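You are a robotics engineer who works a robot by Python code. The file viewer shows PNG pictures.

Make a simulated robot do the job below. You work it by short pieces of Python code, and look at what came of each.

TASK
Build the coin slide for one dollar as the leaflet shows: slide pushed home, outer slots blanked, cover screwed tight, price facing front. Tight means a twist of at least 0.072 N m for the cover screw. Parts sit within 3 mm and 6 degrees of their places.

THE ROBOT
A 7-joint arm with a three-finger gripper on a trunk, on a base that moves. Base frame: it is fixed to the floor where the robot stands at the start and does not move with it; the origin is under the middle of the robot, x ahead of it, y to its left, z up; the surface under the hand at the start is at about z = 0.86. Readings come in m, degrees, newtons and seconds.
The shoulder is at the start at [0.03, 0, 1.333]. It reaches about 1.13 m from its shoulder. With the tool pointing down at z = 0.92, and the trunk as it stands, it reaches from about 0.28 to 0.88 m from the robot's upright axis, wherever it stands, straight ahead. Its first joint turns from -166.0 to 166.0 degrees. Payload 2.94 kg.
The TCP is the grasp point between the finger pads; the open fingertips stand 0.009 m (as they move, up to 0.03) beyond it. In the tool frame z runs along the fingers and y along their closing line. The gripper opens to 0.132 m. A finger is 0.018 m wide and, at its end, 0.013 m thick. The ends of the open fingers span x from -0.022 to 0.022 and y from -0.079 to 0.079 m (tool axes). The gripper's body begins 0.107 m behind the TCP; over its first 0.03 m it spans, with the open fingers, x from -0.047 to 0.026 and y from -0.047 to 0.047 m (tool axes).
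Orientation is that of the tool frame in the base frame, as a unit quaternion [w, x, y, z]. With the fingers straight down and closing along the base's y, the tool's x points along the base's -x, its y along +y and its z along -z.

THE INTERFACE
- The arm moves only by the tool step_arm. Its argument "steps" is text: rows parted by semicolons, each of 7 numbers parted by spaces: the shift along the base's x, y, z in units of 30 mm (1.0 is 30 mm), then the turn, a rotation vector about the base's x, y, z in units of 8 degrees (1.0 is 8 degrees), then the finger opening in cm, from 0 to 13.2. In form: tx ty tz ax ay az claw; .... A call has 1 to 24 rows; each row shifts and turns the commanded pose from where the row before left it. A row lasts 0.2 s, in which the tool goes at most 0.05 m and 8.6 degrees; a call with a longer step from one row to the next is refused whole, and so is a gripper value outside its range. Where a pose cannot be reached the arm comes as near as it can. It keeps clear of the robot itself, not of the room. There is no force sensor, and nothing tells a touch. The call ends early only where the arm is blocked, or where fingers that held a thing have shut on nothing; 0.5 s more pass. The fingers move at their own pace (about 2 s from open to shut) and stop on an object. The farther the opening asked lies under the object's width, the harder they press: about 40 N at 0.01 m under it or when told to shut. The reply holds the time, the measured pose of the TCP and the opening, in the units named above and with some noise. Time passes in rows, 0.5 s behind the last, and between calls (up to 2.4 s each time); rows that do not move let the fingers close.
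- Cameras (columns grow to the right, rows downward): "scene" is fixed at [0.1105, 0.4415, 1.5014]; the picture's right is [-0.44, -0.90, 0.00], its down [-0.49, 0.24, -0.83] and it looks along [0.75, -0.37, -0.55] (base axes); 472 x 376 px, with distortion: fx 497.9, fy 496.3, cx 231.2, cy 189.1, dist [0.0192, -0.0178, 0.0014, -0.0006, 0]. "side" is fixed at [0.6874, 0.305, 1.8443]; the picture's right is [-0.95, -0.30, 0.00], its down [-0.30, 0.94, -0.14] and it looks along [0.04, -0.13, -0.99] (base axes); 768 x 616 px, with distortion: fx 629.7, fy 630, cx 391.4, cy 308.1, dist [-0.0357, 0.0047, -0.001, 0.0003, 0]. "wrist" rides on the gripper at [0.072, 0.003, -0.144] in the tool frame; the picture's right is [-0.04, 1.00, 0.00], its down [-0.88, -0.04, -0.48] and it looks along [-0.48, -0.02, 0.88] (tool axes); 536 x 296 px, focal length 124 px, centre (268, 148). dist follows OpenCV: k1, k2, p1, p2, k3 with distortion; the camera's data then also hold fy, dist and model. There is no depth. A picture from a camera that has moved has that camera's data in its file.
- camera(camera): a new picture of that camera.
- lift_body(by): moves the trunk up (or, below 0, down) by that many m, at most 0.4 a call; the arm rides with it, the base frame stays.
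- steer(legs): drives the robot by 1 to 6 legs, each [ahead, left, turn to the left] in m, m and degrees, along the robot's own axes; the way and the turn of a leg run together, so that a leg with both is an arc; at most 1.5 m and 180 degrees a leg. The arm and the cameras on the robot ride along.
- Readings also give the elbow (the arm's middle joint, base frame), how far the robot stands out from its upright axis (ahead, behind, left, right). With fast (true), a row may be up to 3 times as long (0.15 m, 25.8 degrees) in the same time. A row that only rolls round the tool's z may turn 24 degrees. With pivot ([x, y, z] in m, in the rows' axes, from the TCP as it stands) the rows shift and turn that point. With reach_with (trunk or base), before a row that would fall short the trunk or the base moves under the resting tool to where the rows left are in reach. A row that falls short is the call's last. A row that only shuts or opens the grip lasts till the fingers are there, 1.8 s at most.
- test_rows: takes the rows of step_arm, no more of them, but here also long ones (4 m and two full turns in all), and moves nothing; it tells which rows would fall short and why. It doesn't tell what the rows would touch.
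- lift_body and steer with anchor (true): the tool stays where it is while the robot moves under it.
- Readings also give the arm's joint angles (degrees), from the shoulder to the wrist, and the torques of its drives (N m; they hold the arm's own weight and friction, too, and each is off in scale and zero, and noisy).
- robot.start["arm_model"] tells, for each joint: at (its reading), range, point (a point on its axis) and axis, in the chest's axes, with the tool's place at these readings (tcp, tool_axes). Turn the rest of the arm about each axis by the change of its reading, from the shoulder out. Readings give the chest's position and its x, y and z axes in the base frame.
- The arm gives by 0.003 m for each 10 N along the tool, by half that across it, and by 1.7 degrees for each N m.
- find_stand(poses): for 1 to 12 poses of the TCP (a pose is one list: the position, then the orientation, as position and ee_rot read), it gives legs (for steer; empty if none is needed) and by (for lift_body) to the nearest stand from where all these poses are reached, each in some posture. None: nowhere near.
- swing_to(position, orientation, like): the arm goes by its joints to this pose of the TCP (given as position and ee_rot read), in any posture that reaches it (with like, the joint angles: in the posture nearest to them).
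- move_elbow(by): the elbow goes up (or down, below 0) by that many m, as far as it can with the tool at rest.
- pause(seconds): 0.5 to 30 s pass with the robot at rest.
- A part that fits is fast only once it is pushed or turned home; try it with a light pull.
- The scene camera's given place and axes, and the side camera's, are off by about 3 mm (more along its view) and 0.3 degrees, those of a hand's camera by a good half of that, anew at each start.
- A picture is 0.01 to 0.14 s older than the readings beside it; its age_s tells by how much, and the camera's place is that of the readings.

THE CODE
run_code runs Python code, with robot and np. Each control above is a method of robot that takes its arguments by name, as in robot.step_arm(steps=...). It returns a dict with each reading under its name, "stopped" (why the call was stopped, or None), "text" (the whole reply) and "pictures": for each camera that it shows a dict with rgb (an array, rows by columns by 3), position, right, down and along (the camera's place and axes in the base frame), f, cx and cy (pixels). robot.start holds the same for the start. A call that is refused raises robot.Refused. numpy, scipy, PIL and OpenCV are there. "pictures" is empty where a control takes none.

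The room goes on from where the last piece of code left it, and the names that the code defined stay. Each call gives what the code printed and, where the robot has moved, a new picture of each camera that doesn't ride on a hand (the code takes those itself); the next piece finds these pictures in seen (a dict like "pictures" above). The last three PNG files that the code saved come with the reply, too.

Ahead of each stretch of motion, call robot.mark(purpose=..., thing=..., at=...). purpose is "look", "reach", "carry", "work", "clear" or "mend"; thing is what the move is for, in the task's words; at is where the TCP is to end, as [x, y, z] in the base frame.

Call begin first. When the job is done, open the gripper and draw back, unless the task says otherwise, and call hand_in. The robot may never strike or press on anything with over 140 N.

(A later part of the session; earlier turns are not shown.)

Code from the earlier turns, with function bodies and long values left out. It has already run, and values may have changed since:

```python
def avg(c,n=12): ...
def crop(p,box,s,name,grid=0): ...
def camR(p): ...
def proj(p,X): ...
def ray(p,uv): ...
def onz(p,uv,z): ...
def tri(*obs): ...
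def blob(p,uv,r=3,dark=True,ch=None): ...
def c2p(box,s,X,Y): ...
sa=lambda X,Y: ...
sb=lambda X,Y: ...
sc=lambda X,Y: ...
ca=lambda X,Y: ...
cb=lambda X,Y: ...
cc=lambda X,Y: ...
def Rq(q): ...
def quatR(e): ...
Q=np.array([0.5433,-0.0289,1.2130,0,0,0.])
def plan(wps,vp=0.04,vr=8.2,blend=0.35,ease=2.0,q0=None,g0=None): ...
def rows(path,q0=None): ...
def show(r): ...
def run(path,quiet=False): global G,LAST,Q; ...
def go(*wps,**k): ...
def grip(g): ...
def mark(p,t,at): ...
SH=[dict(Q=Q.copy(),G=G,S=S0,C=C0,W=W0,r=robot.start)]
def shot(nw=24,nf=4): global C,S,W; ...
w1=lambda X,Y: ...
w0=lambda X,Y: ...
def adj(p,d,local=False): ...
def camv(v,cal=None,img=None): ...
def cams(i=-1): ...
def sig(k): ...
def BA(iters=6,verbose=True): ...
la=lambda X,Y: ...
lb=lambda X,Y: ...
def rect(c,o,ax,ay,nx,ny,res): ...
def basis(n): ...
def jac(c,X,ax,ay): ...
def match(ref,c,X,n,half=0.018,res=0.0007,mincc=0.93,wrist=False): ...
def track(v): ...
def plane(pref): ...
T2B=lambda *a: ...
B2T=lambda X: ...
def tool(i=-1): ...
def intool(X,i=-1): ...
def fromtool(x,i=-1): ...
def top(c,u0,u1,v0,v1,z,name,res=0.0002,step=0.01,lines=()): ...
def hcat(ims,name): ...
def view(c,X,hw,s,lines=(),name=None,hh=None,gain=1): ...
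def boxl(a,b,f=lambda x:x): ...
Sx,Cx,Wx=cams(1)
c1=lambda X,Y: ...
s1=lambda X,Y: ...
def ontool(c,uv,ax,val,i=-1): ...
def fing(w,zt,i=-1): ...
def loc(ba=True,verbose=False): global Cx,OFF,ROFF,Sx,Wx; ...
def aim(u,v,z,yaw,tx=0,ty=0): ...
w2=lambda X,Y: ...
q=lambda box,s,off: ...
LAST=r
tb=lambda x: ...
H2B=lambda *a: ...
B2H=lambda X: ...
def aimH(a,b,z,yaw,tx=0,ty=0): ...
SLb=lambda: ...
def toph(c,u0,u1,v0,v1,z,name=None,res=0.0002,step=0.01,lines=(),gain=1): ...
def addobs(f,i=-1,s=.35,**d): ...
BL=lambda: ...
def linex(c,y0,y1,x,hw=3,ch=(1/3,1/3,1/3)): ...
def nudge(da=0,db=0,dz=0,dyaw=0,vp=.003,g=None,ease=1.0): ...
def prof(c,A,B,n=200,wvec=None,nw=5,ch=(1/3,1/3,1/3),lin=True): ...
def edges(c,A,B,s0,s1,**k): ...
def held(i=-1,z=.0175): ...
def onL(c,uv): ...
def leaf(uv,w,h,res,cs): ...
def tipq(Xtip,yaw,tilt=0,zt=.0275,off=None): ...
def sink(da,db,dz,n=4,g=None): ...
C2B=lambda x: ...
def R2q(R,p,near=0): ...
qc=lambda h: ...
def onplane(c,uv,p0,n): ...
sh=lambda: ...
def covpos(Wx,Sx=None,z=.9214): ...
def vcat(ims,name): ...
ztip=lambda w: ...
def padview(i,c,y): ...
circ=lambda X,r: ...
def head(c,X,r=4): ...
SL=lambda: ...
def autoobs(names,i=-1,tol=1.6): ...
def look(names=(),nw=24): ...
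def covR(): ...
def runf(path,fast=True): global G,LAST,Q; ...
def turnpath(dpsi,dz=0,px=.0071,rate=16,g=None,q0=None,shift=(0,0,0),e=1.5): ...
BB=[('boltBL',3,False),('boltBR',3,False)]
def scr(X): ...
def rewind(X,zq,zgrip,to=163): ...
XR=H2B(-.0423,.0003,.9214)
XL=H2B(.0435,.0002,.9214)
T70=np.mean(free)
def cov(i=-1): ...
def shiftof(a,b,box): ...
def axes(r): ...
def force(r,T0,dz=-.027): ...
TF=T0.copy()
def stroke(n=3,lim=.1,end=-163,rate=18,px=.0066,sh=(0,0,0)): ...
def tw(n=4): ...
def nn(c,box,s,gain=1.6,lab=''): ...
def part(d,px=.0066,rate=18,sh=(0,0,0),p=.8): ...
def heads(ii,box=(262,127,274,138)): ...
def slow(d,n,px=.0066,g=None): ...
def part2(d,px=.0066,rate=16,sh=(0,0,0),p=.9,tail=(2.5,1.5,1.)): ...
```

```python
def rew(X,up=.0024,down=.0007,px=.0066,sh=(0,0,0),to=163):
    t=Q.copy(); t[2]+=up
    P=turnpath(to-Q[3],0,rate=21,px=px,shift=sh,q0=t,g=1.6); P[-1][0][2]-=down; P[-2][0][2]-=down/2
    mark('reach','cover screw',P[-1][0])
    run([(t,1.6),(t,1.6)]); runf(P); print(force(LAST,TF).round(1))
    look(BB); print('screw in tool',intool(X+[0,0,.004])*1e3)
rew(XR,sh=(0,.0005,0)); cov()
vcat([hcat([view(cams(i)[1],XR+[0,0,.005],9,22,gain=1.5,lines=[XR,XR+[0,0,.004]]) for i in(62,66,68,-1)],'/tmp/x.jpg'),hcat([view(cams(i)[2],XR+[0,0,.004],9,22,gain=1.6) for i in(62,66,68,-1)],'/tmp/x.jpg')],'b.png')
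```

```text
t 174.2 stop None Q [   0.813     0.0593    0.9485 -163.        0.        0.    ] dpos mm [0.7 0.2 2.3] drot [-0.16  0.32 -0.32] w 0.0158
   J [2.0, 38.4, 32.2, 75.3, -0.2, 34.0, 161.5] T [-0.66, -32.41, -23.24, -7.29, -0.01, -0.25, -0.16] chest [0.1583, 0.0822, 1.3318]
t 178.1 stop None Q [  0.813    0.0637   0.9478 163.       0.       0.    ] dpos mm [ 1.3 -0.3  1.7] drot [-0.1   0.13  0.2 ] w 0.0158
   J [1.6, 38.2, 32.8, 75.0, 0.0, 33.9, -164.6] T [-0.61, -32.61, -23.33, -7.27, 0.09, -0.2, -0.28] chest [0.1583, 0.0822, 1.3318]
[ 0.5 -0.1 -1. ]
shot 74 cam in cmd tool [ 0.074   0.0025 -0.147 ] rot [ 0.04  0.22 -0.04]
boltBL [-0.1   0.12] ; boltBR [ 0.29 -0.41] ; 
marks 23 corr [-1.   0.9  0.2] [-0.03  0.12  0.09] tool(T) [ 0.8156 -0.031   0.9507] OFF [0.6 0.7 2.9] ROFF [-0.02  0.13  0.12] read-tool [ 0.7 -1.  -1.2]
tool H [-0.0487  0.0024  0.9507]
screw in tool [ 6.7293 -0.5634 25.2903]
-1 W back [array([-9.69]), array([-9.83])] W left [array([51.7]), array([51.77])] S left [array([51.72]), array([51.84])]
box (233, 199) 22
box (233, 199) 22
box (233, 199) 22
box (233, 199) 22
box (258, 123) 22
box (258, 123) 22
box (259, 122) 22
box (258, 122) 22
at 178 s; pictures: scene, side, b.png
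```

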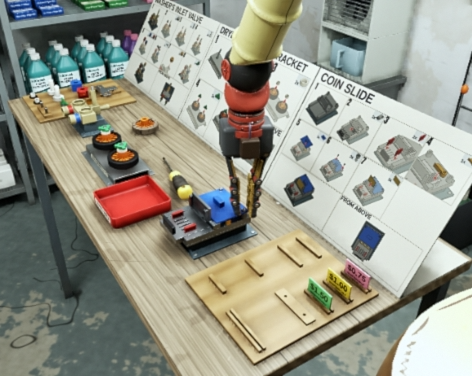

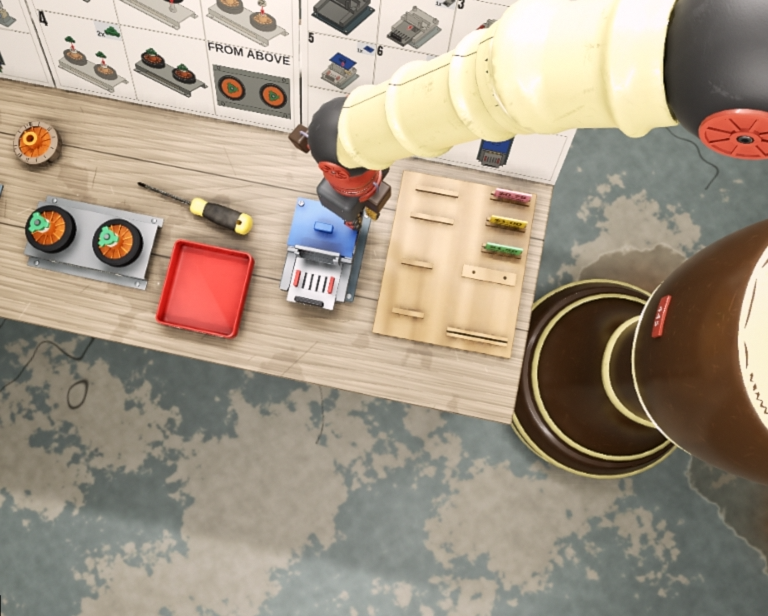

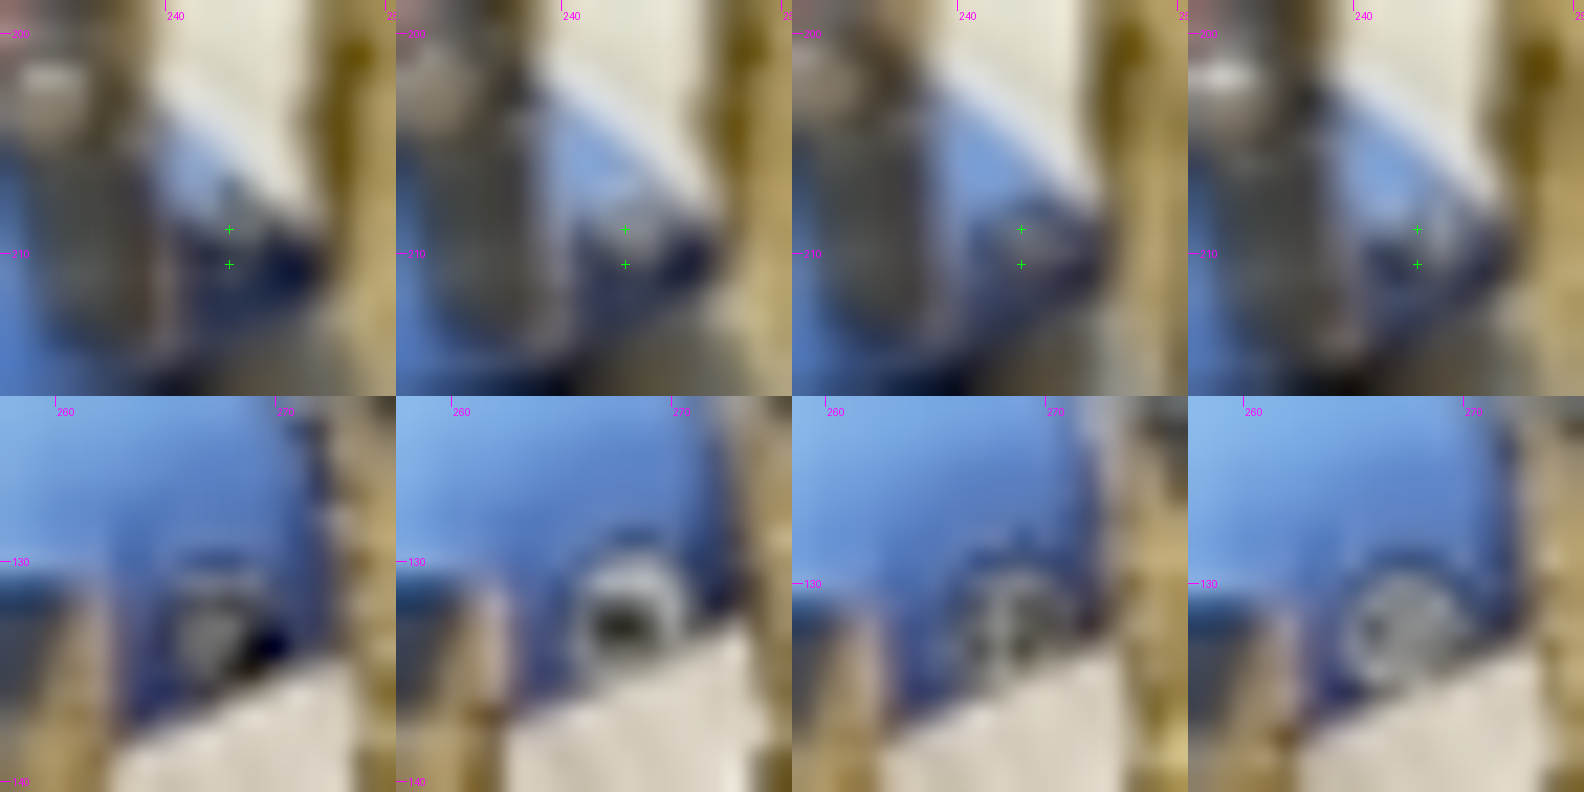

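```python
def headc(c,X,r=6):
    a=c['rgbf']; u,v=proj(c,X); g=1-((a[...,2]-a[...,0])/(a[...,2]+a[...,0]+1))
    for it in range(5):
        yy,xx=np.mgrid[int(v)-r-2:int(v)+r+3,int(u)-r-2:int(u)+r+3]; d=np.hypot(xx-u,yy-v); w=g[yy,xx]
        bg=np.median(w[(d>r-1.2)&(d<r+.3)]); fg=np.median(w[d<2]); w=np.clip(((w-bg)/(fg-bg)-.15)/.7,0,1)*np.clip(r-d,0,1)
        u=(w*xx).sum()/w.sum(); v=(w*yy).sum()/w.sum()
    return np.array([u,v]),w.sum()
obs=[];ims=[]
for i in [64,66,67,68,69,70,71,72,73,74]:
    c=camv(i); uv,A=headc(c,XL+[0,0,.005],5 if abs(SH[i]['Q'][3])>100 else 4); print(i,uv,A,proj(c,XL+[0,0,.005])); obs.append((c,uv)); ims.append(view(c,XL+[0,0,.005],8,18,lines=[onz(c,uv,.925)]))
vcat([hcat(ims[:5],'/tmp/x.jpg'),hcat(ims[5:],'/tmp/x.jpg')],'a.png')
X,res=tri(*obs); print(B2H(X),res.round(2))
```

```text
64 [279.0374  62.0684] 45.087165913616325 [278.9378  62.4256]
box (270, 54) 18
66 [235.5792  69.9876] 41.5655264302207 [236.0099  70.0461]
box (228, 62) 18
67 [279.0235  61.9282] 44.42016463802043 [278.9375  62.1287]
box (270, 54) 18
68 [236.4282  69.7046] 41.15689222812203 [236.823   69.8779]
box (228, 61) 18
69 [210.176  148.4918] 20.958904323946307 [213.9502 146.5224]
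box (205, 138) 18
70 [246.7547 175.3572] 21.678601267321376 [243.4409 173.0086]
box (235, 165) 18
71 [323.5934 152.38  ] 20.355609746644443 [319.8367 149.8437]
box (311, 141) 18
72 [325.6236 146.7657] 22.779390784467058 [322.4861 145.11  ]
box (314, 137) 18
73 [279.2198  61.5394] 44.013902817202336 [279.1652  61.7402]
box (271, 53) 18
74 [235.2187  69.4105] 43.21325515565743 [235.6666  69.4199]
box (227, 61) 18
[0.0432 0.0005 0.9337] [ 0.14 -0.16 -1.07  0.08  0.16 -0.27 -1.05  0.16  2.2   0.43 -3.81  0.42 -2.08 -0.38 -1.36  0.4   0.19 -0.32 -1.07 -0.02]
at 178 s; pictures: a.png
```

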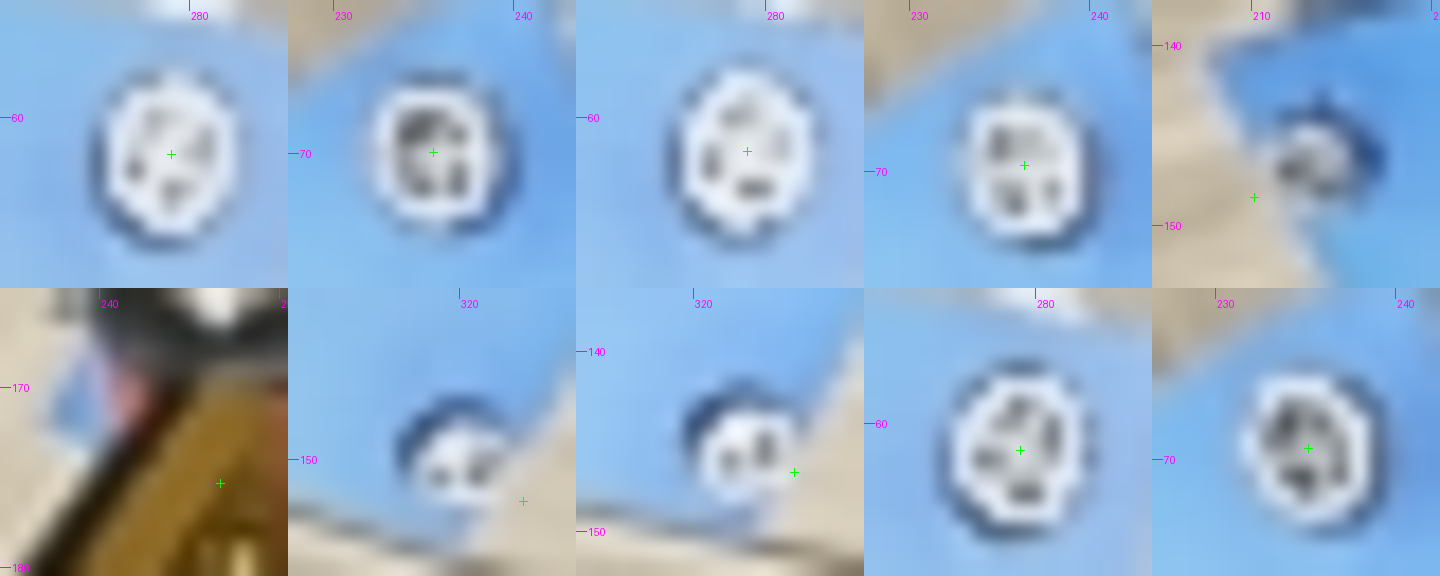

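```python
def pinch(X,z=.9501,g=.3,x=.0066):
    e=intool(X+[0,0,.004]); p,R=tool(); t=Q.copy(); t[:3]+=R@[e[0]-x,e[1]+.0001,0]; t[2]+=z-p[2]
    mark('work','cover screw',t); run([(t,1.6),(t,g),(t,g)]); print(force(LAST,TF).round(1)); return LAST['gripper_width']>.008
if pinch(XR,g=.3):
    tq=part2(80)
    look(BB); print((B2H(fromtool([.0063,0,.026]))*1e3).round(2)); heads([69,74,-1])
```

```text
t 179.3 stop None Q [  0.8133   0.0641   0.9472 163.       0.       0.    ] dpos mm [0.9 0.2 3.3] drot [-0.06  0.36 -0.02] w 0.009
   J [1.5, 39.4, 30.5, 76.4, -0.2, 33.7, -164.2] T [-1.53, -33.16, -23.42, -7.34, 0.33, -0.38, -0.25] chest [0.1583, 0.082, 1.3318]
[-0.1 -1.5 -0.7]
t 181.4 stop None Q [ 0.8204  0.0687  0.947  83.      0.      0.    ] dpos mm [0.2 0.1 2.8] drot [-0.06  0.41 -0.29] w 0.009
   J [1.2, 40.0, 30.3, 75.3, 0.0, 34.3, -83.8] T [-0.85, -33.3, -22.48, -6.2, 0.32, -0.03, -0.19] chest [0.1583, 0.0822, 1.3332]
twist 0.002 F [ 1.1 -1.2 -0.6]
shot 75 cam in cmd tool [ 0.0717  0.0022 -0.1482] rot [ 0.04  0.29 -0.36]
boltBL [-0.04 -0.03] ; boltBR [0.04 0.15] ; 
marks 41 corr [-0.1  0.1 -0.2] [ 0.02 -0.01  0.04] tool(T) [ 0.8231 -0.0276  0.9503] OFF [ 0.3 -0.1  3.3] ROFF [-0.14  0.27 -0.25] read-tool [-0.1  0.2 -0.5]
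tool H [-0.0412  0.0059  0.9503]
[-42.75  -0.28 924.36]
at 181 s; pictures: scene, side, a.png
```

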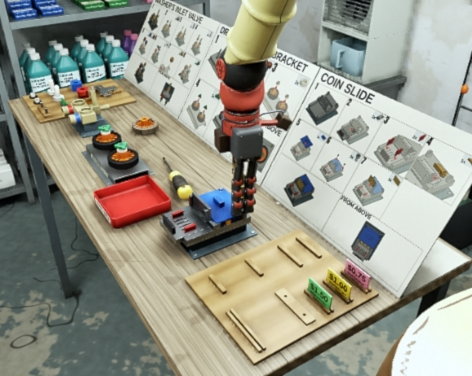

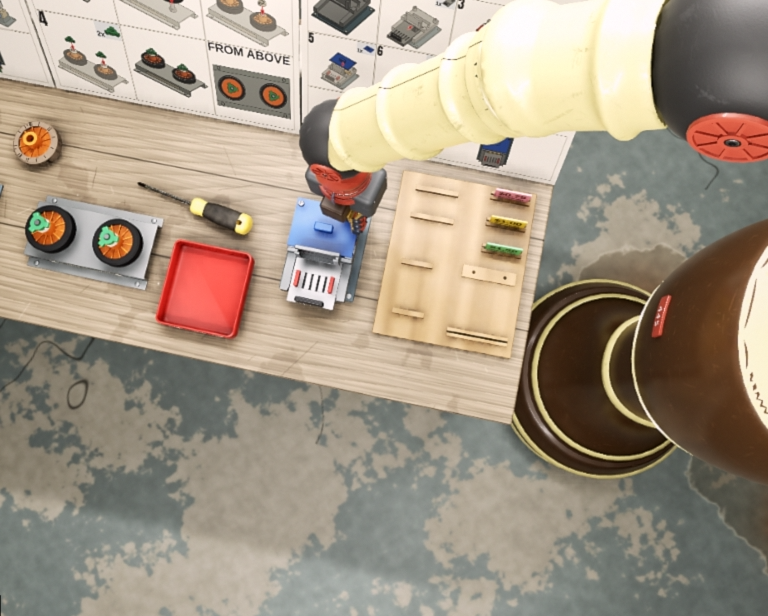

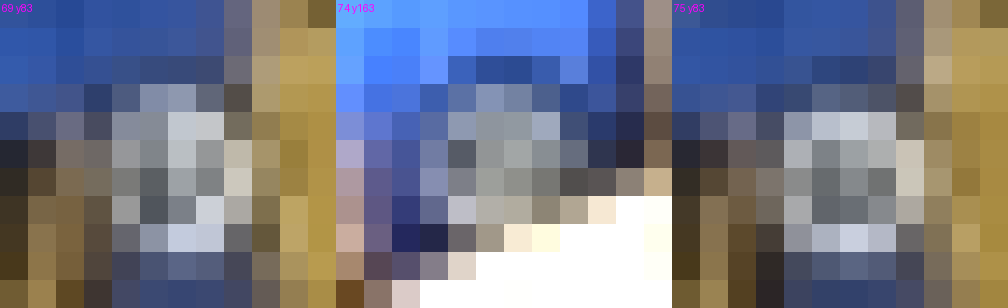

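```python
for i,X in((50,XL),(69,XR),(75,XR)):
    c=camv(i); a=c['rgbf'][127:139,266:270].mean(1); print(i,(a[:,0]/a[:,2]).round(2),proj(c,X+[0,0,.004]))
tq=part2(123)
look(BB); print((B2H(fromtool([.0063,0,.026]))*1e3).round(2)); heads([69,75,71,-1])
```

```text
50 [0.33 0.34 0.39 0.54 0.87 0.97 0.97 0.96 0.95 0.9  0.78 0.83] [267.6645 132.4617]
69 [0.35 0.39 0.46 0.76 0.92 0.96 0.96 0.94 0.89 0.68 0.54 0.54] [267.6787 132.3035]
75 [0.35 0.38 0.41 0.64 0.91 0.96 0.96 0.94 0.91 0.7  0.53 0.54] [267.6375 132.6902]
t 184.1 stop None Q [  0.8246   0.0579   0.9467 -40.       0.       0.    ] dpos mm [ 1.7 -0.3  3.9] drot [ 0.14 -0.29 -0.39] w 0.0008
   J [2.2, 40.2, 30.4, 74.5, 0.3, 34.4, 38.1] T [0.22, -30.75, -21.46, -6.59, -0.06, -0.34, -0.18] chest [0.1562, 0.0825, 1.3315]
twist 0.012 F [0.  0.9 2.7]
shot 76 cam in cmd tool [ 0.0723  0.0046 -0.1493] rot [ 0.09 -0.32 -0.43]
boltBL [-0.06  2.73] skipped; boltBR [-0.36 -0.05] ; 
marks 13 corr [-0.1 -0.   0.1] [-0.03  0.   -0.02] tool(T) [ 0.8266 -0.0373  0.9517] OFF [0.7 1.4 5. ] ROFF [ 0.17 -0.14 -0.37] read-tool [ 0.9 -1.8 -1.1]
tool H [-0.0375 -0.0038  0.9517]
[-41.79   0.83 925.73]
at 184 s; pictures: scene, side, a.png
```

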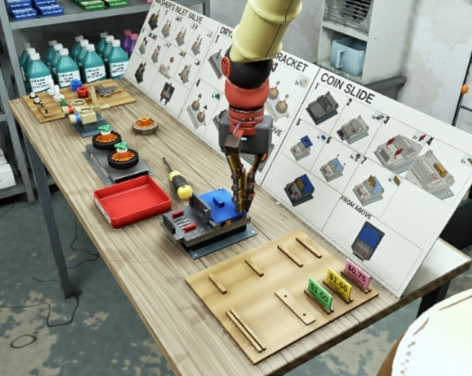

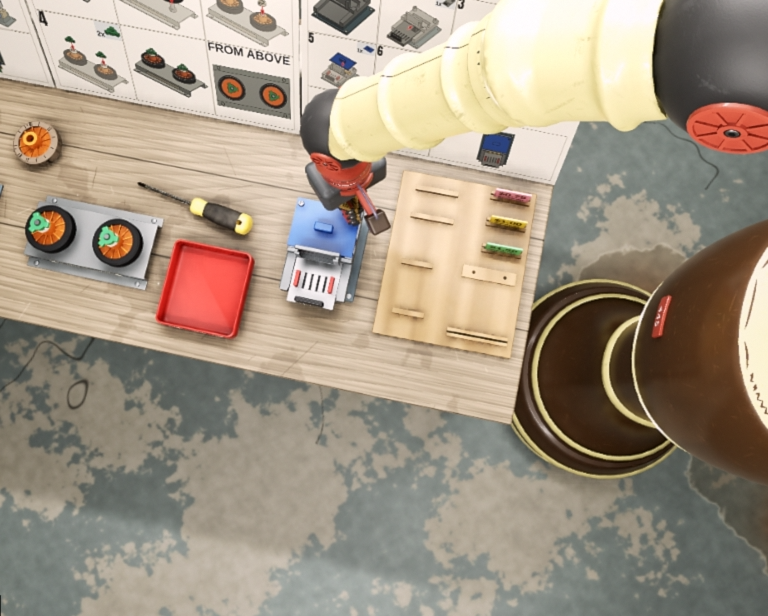

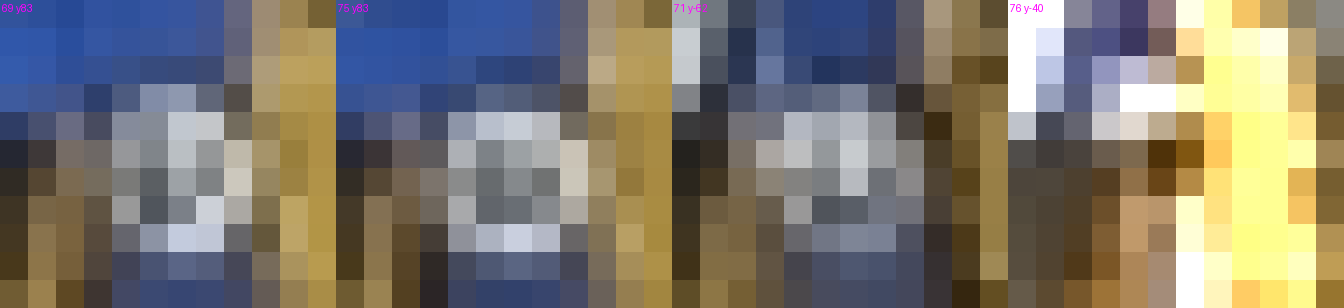

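```python
t=Q.copy(); t[:3]+=[-.0004,-.0002,.0006]
mark('mend','cover screw',t)
run([(t,1.6),(t,1.6)]); print(force(LAST,TF).round(1)); scr(XR); print(intool(XR+[0,0,.004])*1e3); cov()
```

```text
t 185.3 stop None Q [  0.8242   0.0577   0.9473 -40.       0.       0.    ] dpos mm [0.7 0.5 3.4] drot [ 0.07 -0.15 -0.24] w 0.0156
   J [2.2, 40.0, 30.5, 74.7, 0.1, 34.3, 38.1] T [-0.84, -31.89, -21.56, -6.37, 0.08, -0.29, -0.2] chest [0.1566, 0.0824, 1.3314]
[ 0.2 -0.1  1.9]
shot 77 cam in cmd tool [ 0.0736  0.0045 -0.1492] rot [-0.04 -0.22 -0.27]
boltBL [-0.93  1.97] skipped; boltBR [-0.28 -0.06] ; 
marks 13 corr [ 0.4 -0.7 -0.2] [-0.   -0.06 -0.02] tool(T) [ 0.8257 -0.0374  0.9519] OFF [0.2 1.5 4.6] ROFF [ 0.06 -0.11 -0.21] read-tool [ 0.5 -1.  -1.2]
tool H [-0.0385 -0.0039  0.9519]
axis [-0.0429  0.0006  0.9155] T7 -0.2
box (220, 186) 12
box (334, 193) 12
box (251, 116) 17
[ 5.6699  0.0821 26.499 ]
-1 W back [array([-9.28]), array([-10.72,  -4.61])] W left [array([51.65]), array([51.76])] S left [array([51.72]), array([51.83])]
at 185 s; pictures: scene, side, a.png
```

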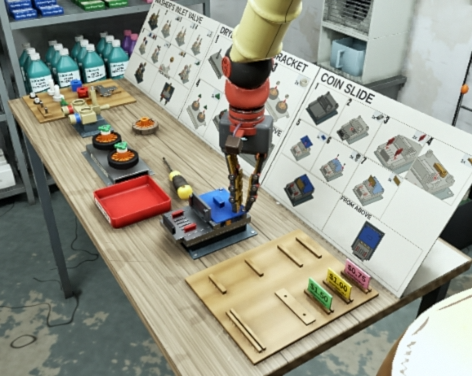

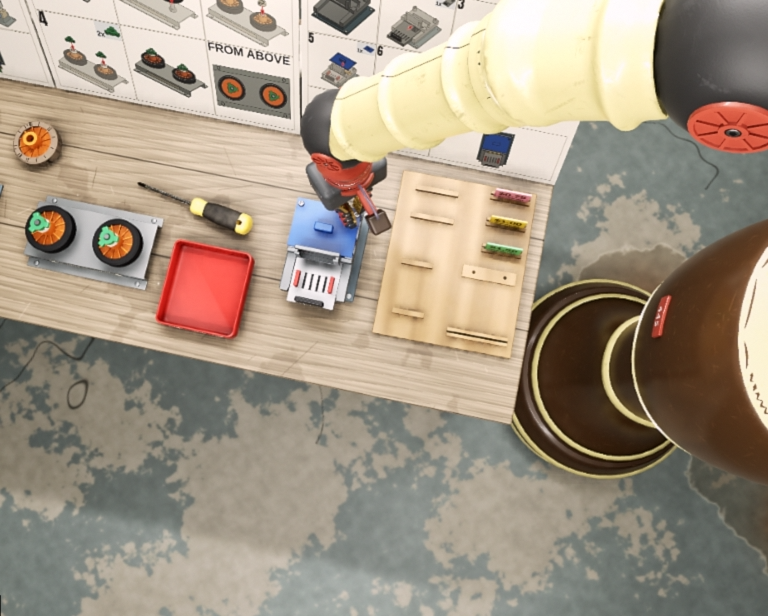

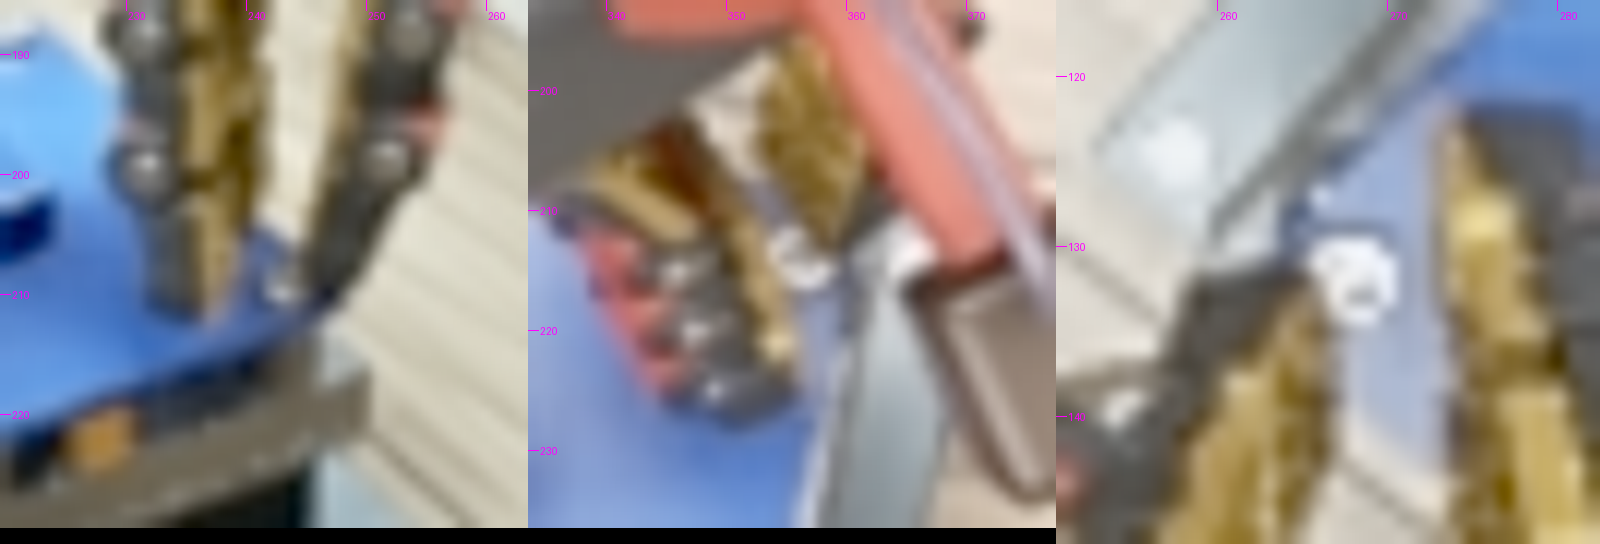

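```python
t=Q.copy(); t[2]+=.0032; t[0]+=.0005; t[1]-=.0002
u=t.copy(); u[2]=.9477
mark('mend','cover screw',u)
run([(t,1.6),(t,1.6),((t+u)/2,1.6),(u,1.6)]); print(force(LAST,TF).round(1)); scr(XR); print(intool(XR+[0,0,.004])*1e3)
```

```text
t 186.5 stop None Q [  0.8247   0.0575   0.9477 -40.       0.       0.    ] dpos mm [2.8 0.5 3.4] drot [ 0.07 -0.15 -0.24] w 0.0156
   J [2.2, 40.1, 30.4, 74.6, 0.1, 34.4, 38.0] T [-0.14, -33.2, -23.5, -7.38, 0.12, -0.23, -0.26] chest [0.1572, 0.0827, 1.333]
[ 0.4  0.  -1.4]
shot 78 cam in cmd tool [ 0.0734  0.0038 -0.1491] rot [-0.14 -0.29 -0.12]
boltBL [-0.58  1.79] skipped; boltBR [-0.08 -0.01] ; 
marks 12 corr [ 0.8  0.1 -0.5] [ 0.06  0.01 -0.06] tool(T) [ 0.8264 -0.0376  0.9519] OFF [0.4 1.6 4.2] ROFF [ 0.03 -0.1  -0.11] read-tool [ 2.4 -1.1 -0.8]
tool H [-0.0378 -0.004   0.9519]
axis [-0.0422  0.0004  0.9155] T7 -0.26
box (220, 186) 12
box (334, 193) 12
box (251, 116) 17
[ 6.2715 -0.29   26.5269]
at 187 s; pictures: scene, side, a.png
```

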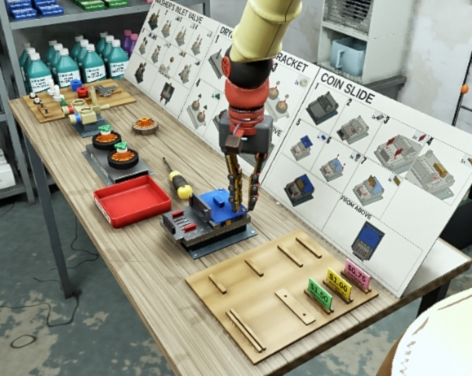

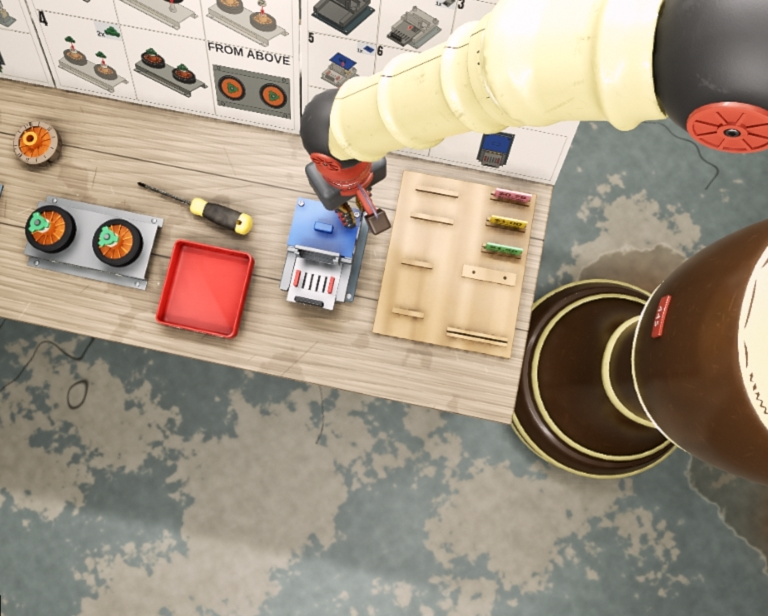

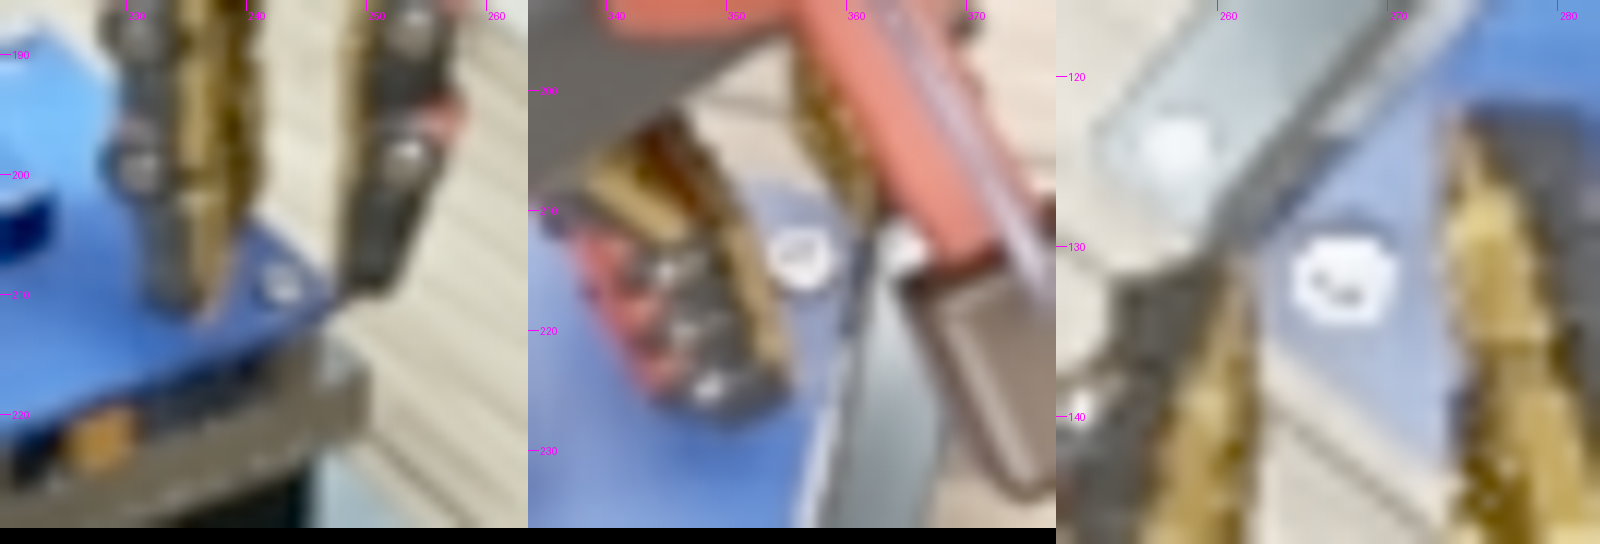

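```python
X,res=tri((Cx,blob(Cx,(242.8,208.9),2,False,(1,0,0))),(Sx,blob(Sx,(356.2,213.9),4,False,(1,0,0))),(Wx,blob(Wx,(267.4,131.9),4,False,(1,0,0)))); print(B2H(X),res.round(2))
if pinch(XR,z=.9492,g=0,x=.0067):
    tq=slow(12,5); look(BB); print((B2H(fromtool([.0063,0,.026]))*1e3).round(2))
hcat([view(Cx,XR+[0,0,.005],22,12,gain=1.5),view(Sx,XR,22,12,gain=1),view(Wx,XR+[0,0,.005],16,17,gain=1)],'a.png')
```

```text
[-0.0421 -0.0004  0.9239] [-0.18  0.03  0.03 -0.02 -0.09  0.05]
t 187.8 stop None Q [  0.8249   0.0571   0.945  -40.       0.       0.    ] dpos mm [1.4 1.3 4.1] drot [-0.04 -0.11 -0.24] w 0.0087
   J [2.1, 40.4, 30.4, 74.4, 0.0, 34.3, 38.2] T [-0.83, -33.94, -23.28, -7.43, 0.17, -0.62, -0.21] chest [0.1571, 0.0825, 1.333]
[-0.9 -0.5 -0.2]
t 189.1 stop None Q [  0.8239   0.0562   0.945  -52.       0.       0.    ] dpos mm [0.8 1.4 2.8] drot [-0.05 -0.1   0.15] w 0.0087
   J [2.3, 40.4, 30.5, 74.5, 0.2, 34.4, 49.4] T [-0.5, -35.07, -24.66, -8.74, 0.14, -1.07, -0.1] chest [0.157, 0.0825, 1.333]
twist 0.092 F [-2.4 -0.1 -1.2]
shot 79 cam in cmd tool [ 0.0729  0.0041 -0.1493] rot [-0.07 -0.02  0.26]
boltBL [-3.6   3.43] skipped; boltBR [-0.07  0.12] ; 
marks 15 corr [-0.1  0.2 -0.5] [-0.03  0.04  0.09] tool(T) [ 0.8253 -0.0384  0.9493] OFF [0.2 2.  4.3] ROFF [0.04 0.18 0.42] read-tool [ 0.5 -0.5 -1.5]
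tool H [-0.0388 -0.0049  0.9493]
[-42.29   0.43 923.29]
box (220, 186) 12
box (334, 193) 12
box (251, 116) 17
at 189 s; pictures: scene, side, a.png
```

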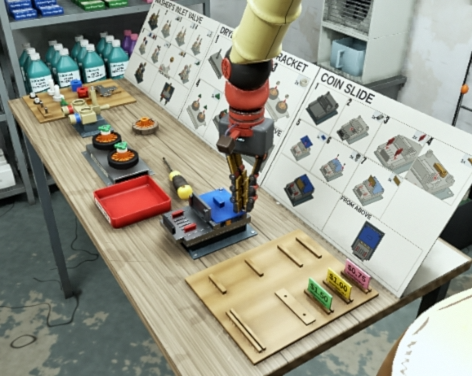

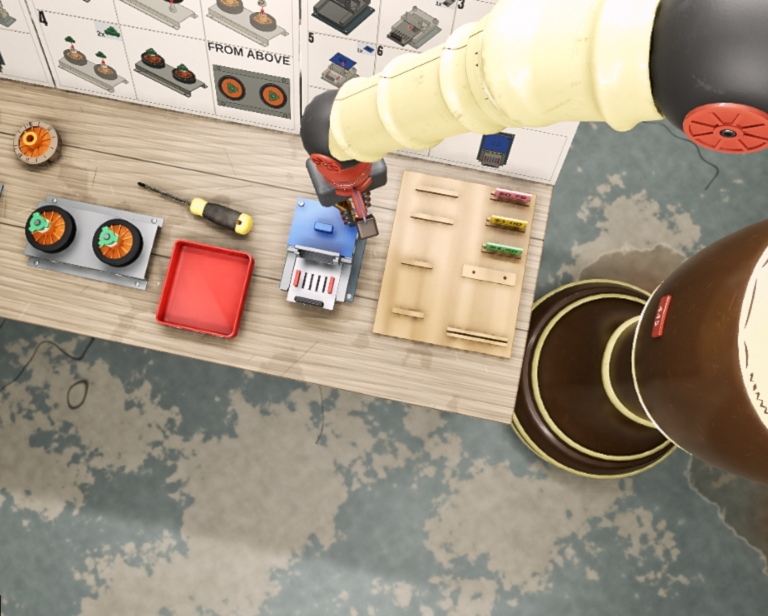

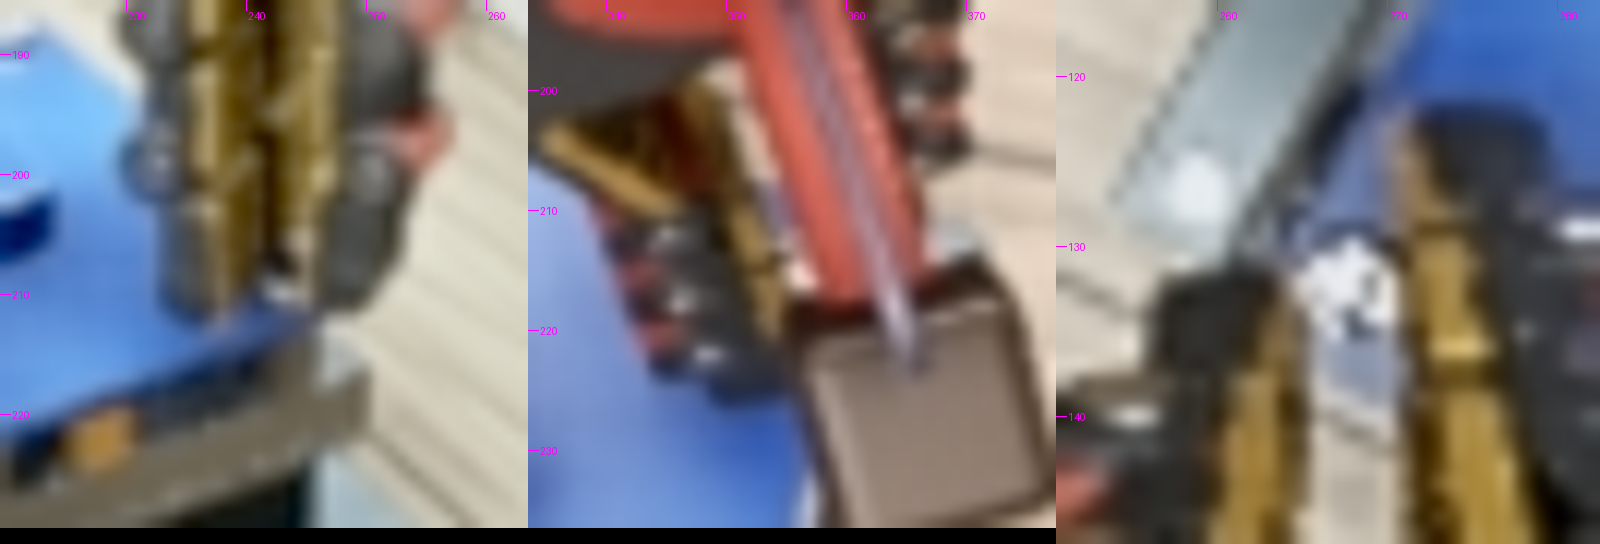

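```python
tw(5)
```

```text
twist [ 0.05 -0.04  0.08  0.06 -0.05] mean 0.022 F [-3.   0.1 -0.7] w 0.0087 t 191.6
at 192 s; pictures: scene, side
```

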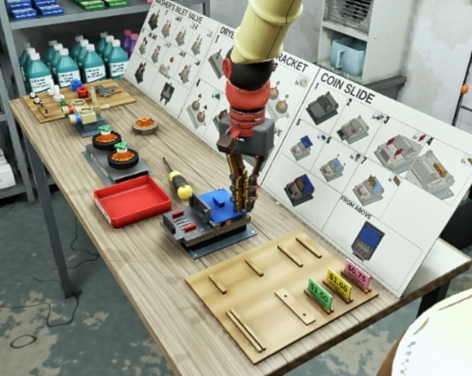

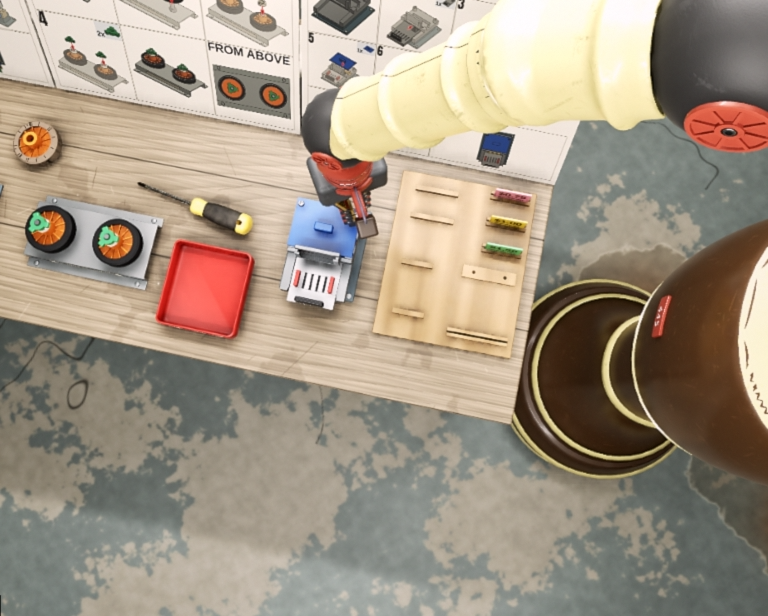

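```python
def slow(d,n,px=.0066,g=None,sh=(0,0,0)):
    run(turnpath(-d,0,rate=d/n*1.01,px=px,e=.5,g=g,shift=sh)); tq=LAST['joint torques'][6]-T70; print('twist',round(tq,3),'F',force(LAST,TF).round(1)); return tq
tq=slow(25,5,sh=(-.0008,0,-.0004)); look(BB); print((B2H(fromtool([.0063,0,.026]))*1e3).round(2))
heads([77,78,79,-1])
hcat([view(Cx,XR+[0,0,.005],22,12,gain=1.5),view(Sx,XR,22,12,gain=1),view(Wx,XR+[0,0,.005],16,17,gain=1)],'b.png')
```

```text
t 192.9 stop None Q [  0.8206   0.0549   0.9446 -77.       0.       0.    ] dpos mm [ 2.5 -1.6  3.8] drot [-0.14 -0.18 -0.09] w 0.0086
   J [2.3, 39.8, 30.9, 75.0, -0.3, 33.7, 75.0] T [-1.55, -32.04, -21.11, -5.48, 0.23, 0.01, -0.16] chest [0.1562, 0.082, 1.3334]
twist 0.032 F [ 1.2 -1.2  1.7]
shot 80 cam in cmd tool [ 0.0729  0.0041 -0.1477] rot [-0.35 -0.28  0.11]
boltBL [-5.74  4.99] skipped; boltBR [-0.68 -0.22] ; 
marks 27 corr [-0.2  0.2  0.9] [-0.02  0.02 -0.07] tool(T) [ 0.8228 -0.0405  0.9491] OFF [1.3 0.9 4.5] ROFF [-0.18 -0.18  0.11] read-tool [ 1.2 -2.5 -0.7]
tool H [-0.0413 -0.007   0.9491]
[-42.04  -0.79 923.07]
box (220, 186) 12
box (334, 193) 12
box (251, 116) 17
at 193 s; pictures: scene, side, a.png, b.png
```

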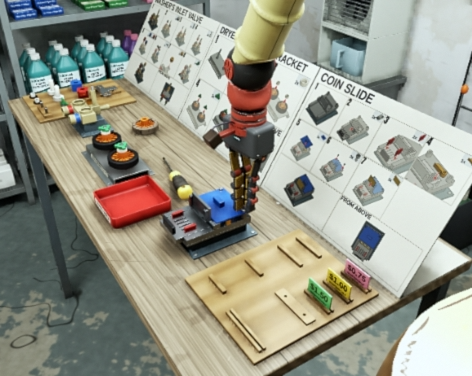

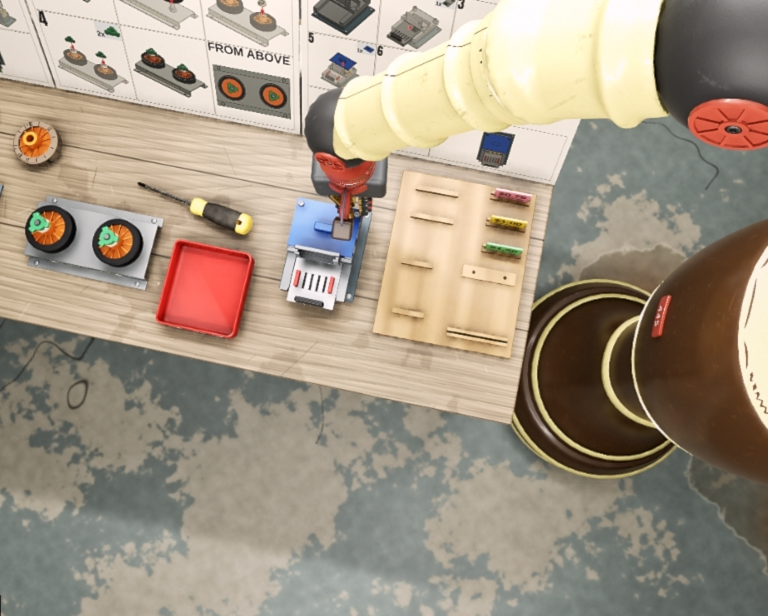

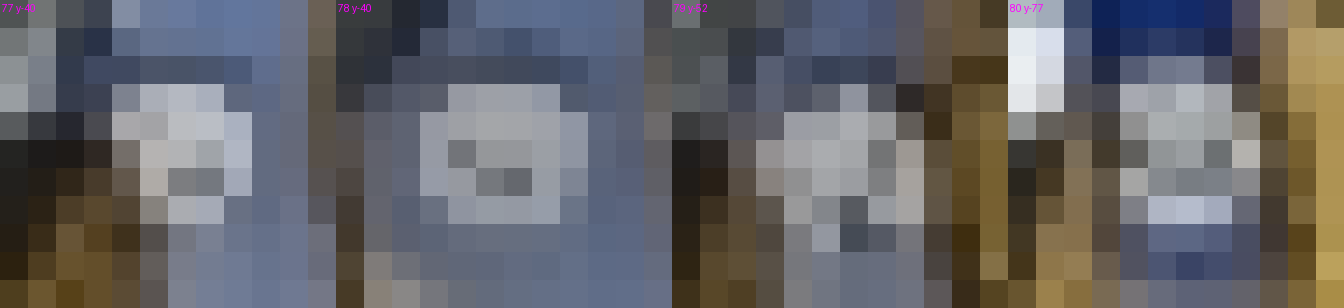

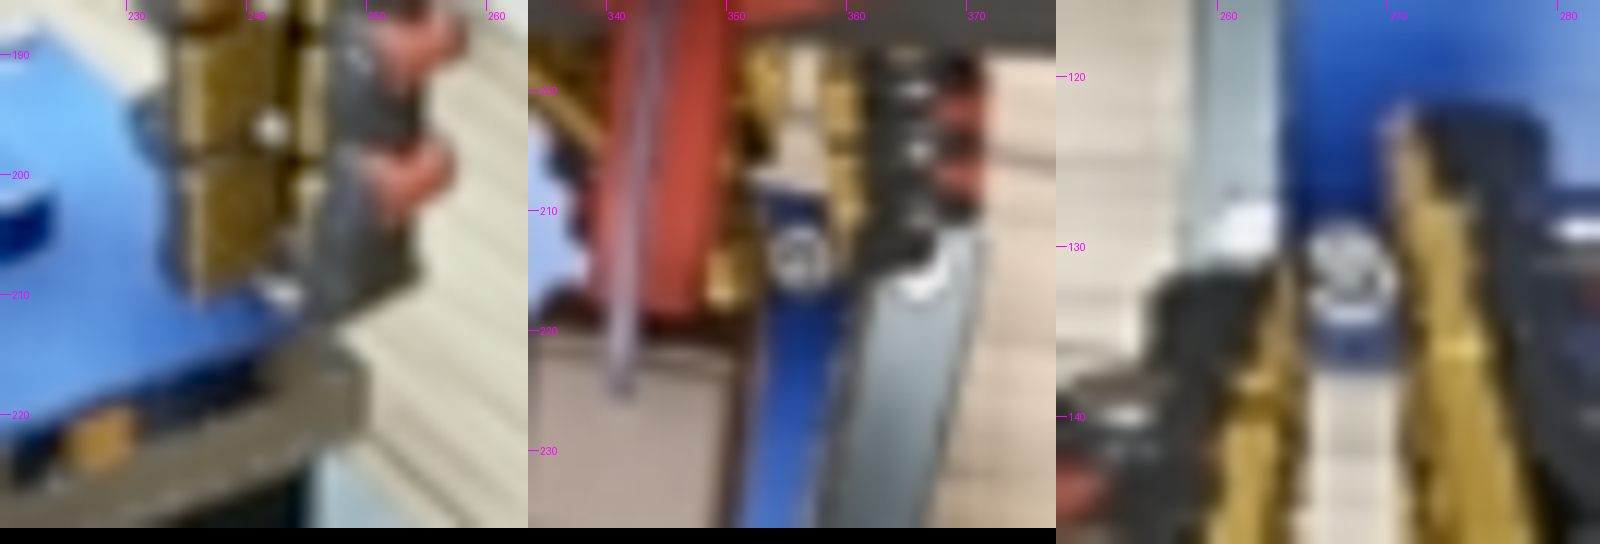

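```python
tq=[slow(1.5,3,px=.0075) for _ in range(3)]; print(tq,np.mean(tq))
```

```text
t 193.7 stop None Q [  0.8204   0.0549   0.9446 -78.5      0.       0.    ] dpos mm [ 2.5 -1.6  3.7] drot [-0.31 -0.19 -0.05] w 0.0086
   J [2.3, 39.8, 30.9, 75.0, -0.5, 33.8, 76.8] T [-1.52, -31.69, -20.83, -5.34, 0.4, 0.35, -0.2] chest [0.1566, 0.0821, 1.3334]
twist -0.008 F [ 2.3 -1.9  0.8]
t 194.3 stop None Q [  0.8202   0.0548   0.9446 -80.       0.       0.    ] dpos mm [ 2.6 -1.5  3.8] drot [-0.4  -0.12  0.14] w 0.0086
   J [2.2, 39.8, 30.9, 75.1, -0.9, 33.7, 78.5] T [-2.82, -30.92, -21.37, -5.71, 0.67, 0.37, -0.12] chest [0.1565, 0.0817, 1.3334]
twist 0.072 F [ 2.3 -3.7  0.5]
t 195.2 stop None Q [  0.82     0.0548   0.9446 -81.5      0.       0.    ] dpos mm [ 2.6 -1.8  3.7] drot [ 0.    0.   -0.31] w 0.0086
   J [2.4, 39.9, 30.8, 74.9, 0.0, 34.1, 79.3] T [-3.74, -31.28, -21.57, -6.02, 0.45, 0.22, -0.08] chest [0.1565, 0.0816, 1.3334]
twist 0.112 F [ 1.8 -3.1  0.5]
[np.float64(-0.0077272727272727215), np.float64(0.0722727272727273), np.float64(0.11227272727272729)] 0.05893939393939396
at 195 s; pictures: scene, side
```

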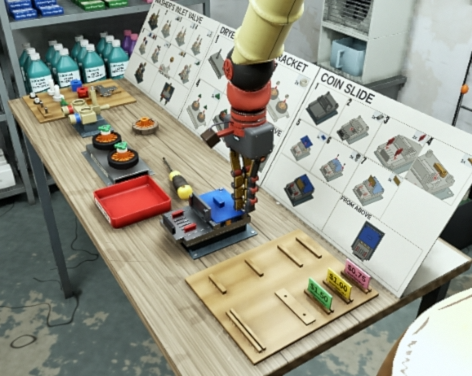

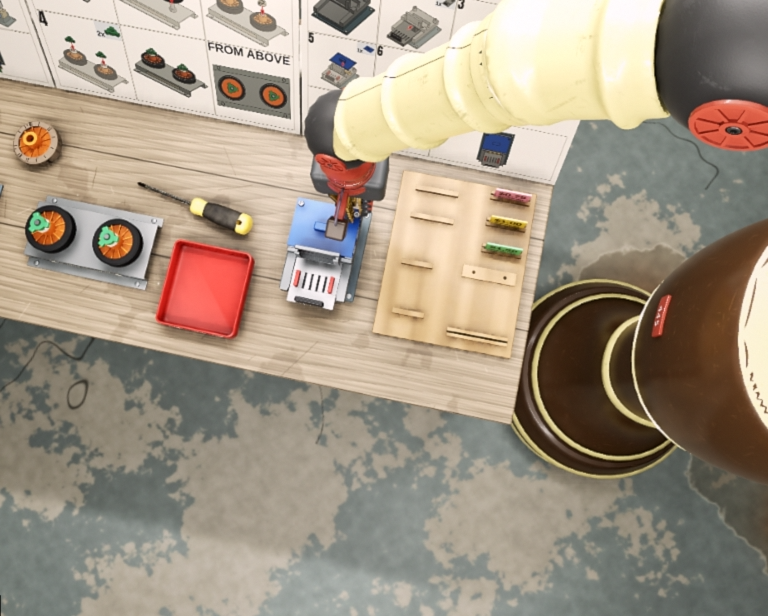

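```python
tw(6); look(BB); print((B2H(fromtool([.0063,0,.026]))*1e3).round(2))
hcat([nn(SH[i]['S'],(351,209,361,219),30,1) for i in(78,80,-1)]+[nn(SH[i]['W'],(263,127,273,137),30,1) for i in(80,-1)],'a.png')
```

```text
twist [ 0.04  0.06  0.02 -0.15 -0.13 -0.09] mean -0.039 F [ 1.8 -3.6  1.2] w 0.0086 t 198.2
shot 81 cam in cmd tool [ 0.0724  0.0036 -0.1488] rot [-0.17  0.01 -0.41]
boltBL [-4.52  6.15] skipped; boltBR [-1.31 -0.77] skipped; 
marks 32 corr [1.  0.1 0.1] [-0.04 -0.03  0.03] tool(T) [ 0.8218 -0.0409  0.9491] OFF [1.  0.5 4.5] ROFF [-0.    0.04 -0.3 ] read-tool [ 1.6 -2.3 -0.8]
tool H [-0.0423 -0.0074  0.9491]
[-42.53  -1.12 923.05]
at 198 s; pictures: scene, side, a.png
```

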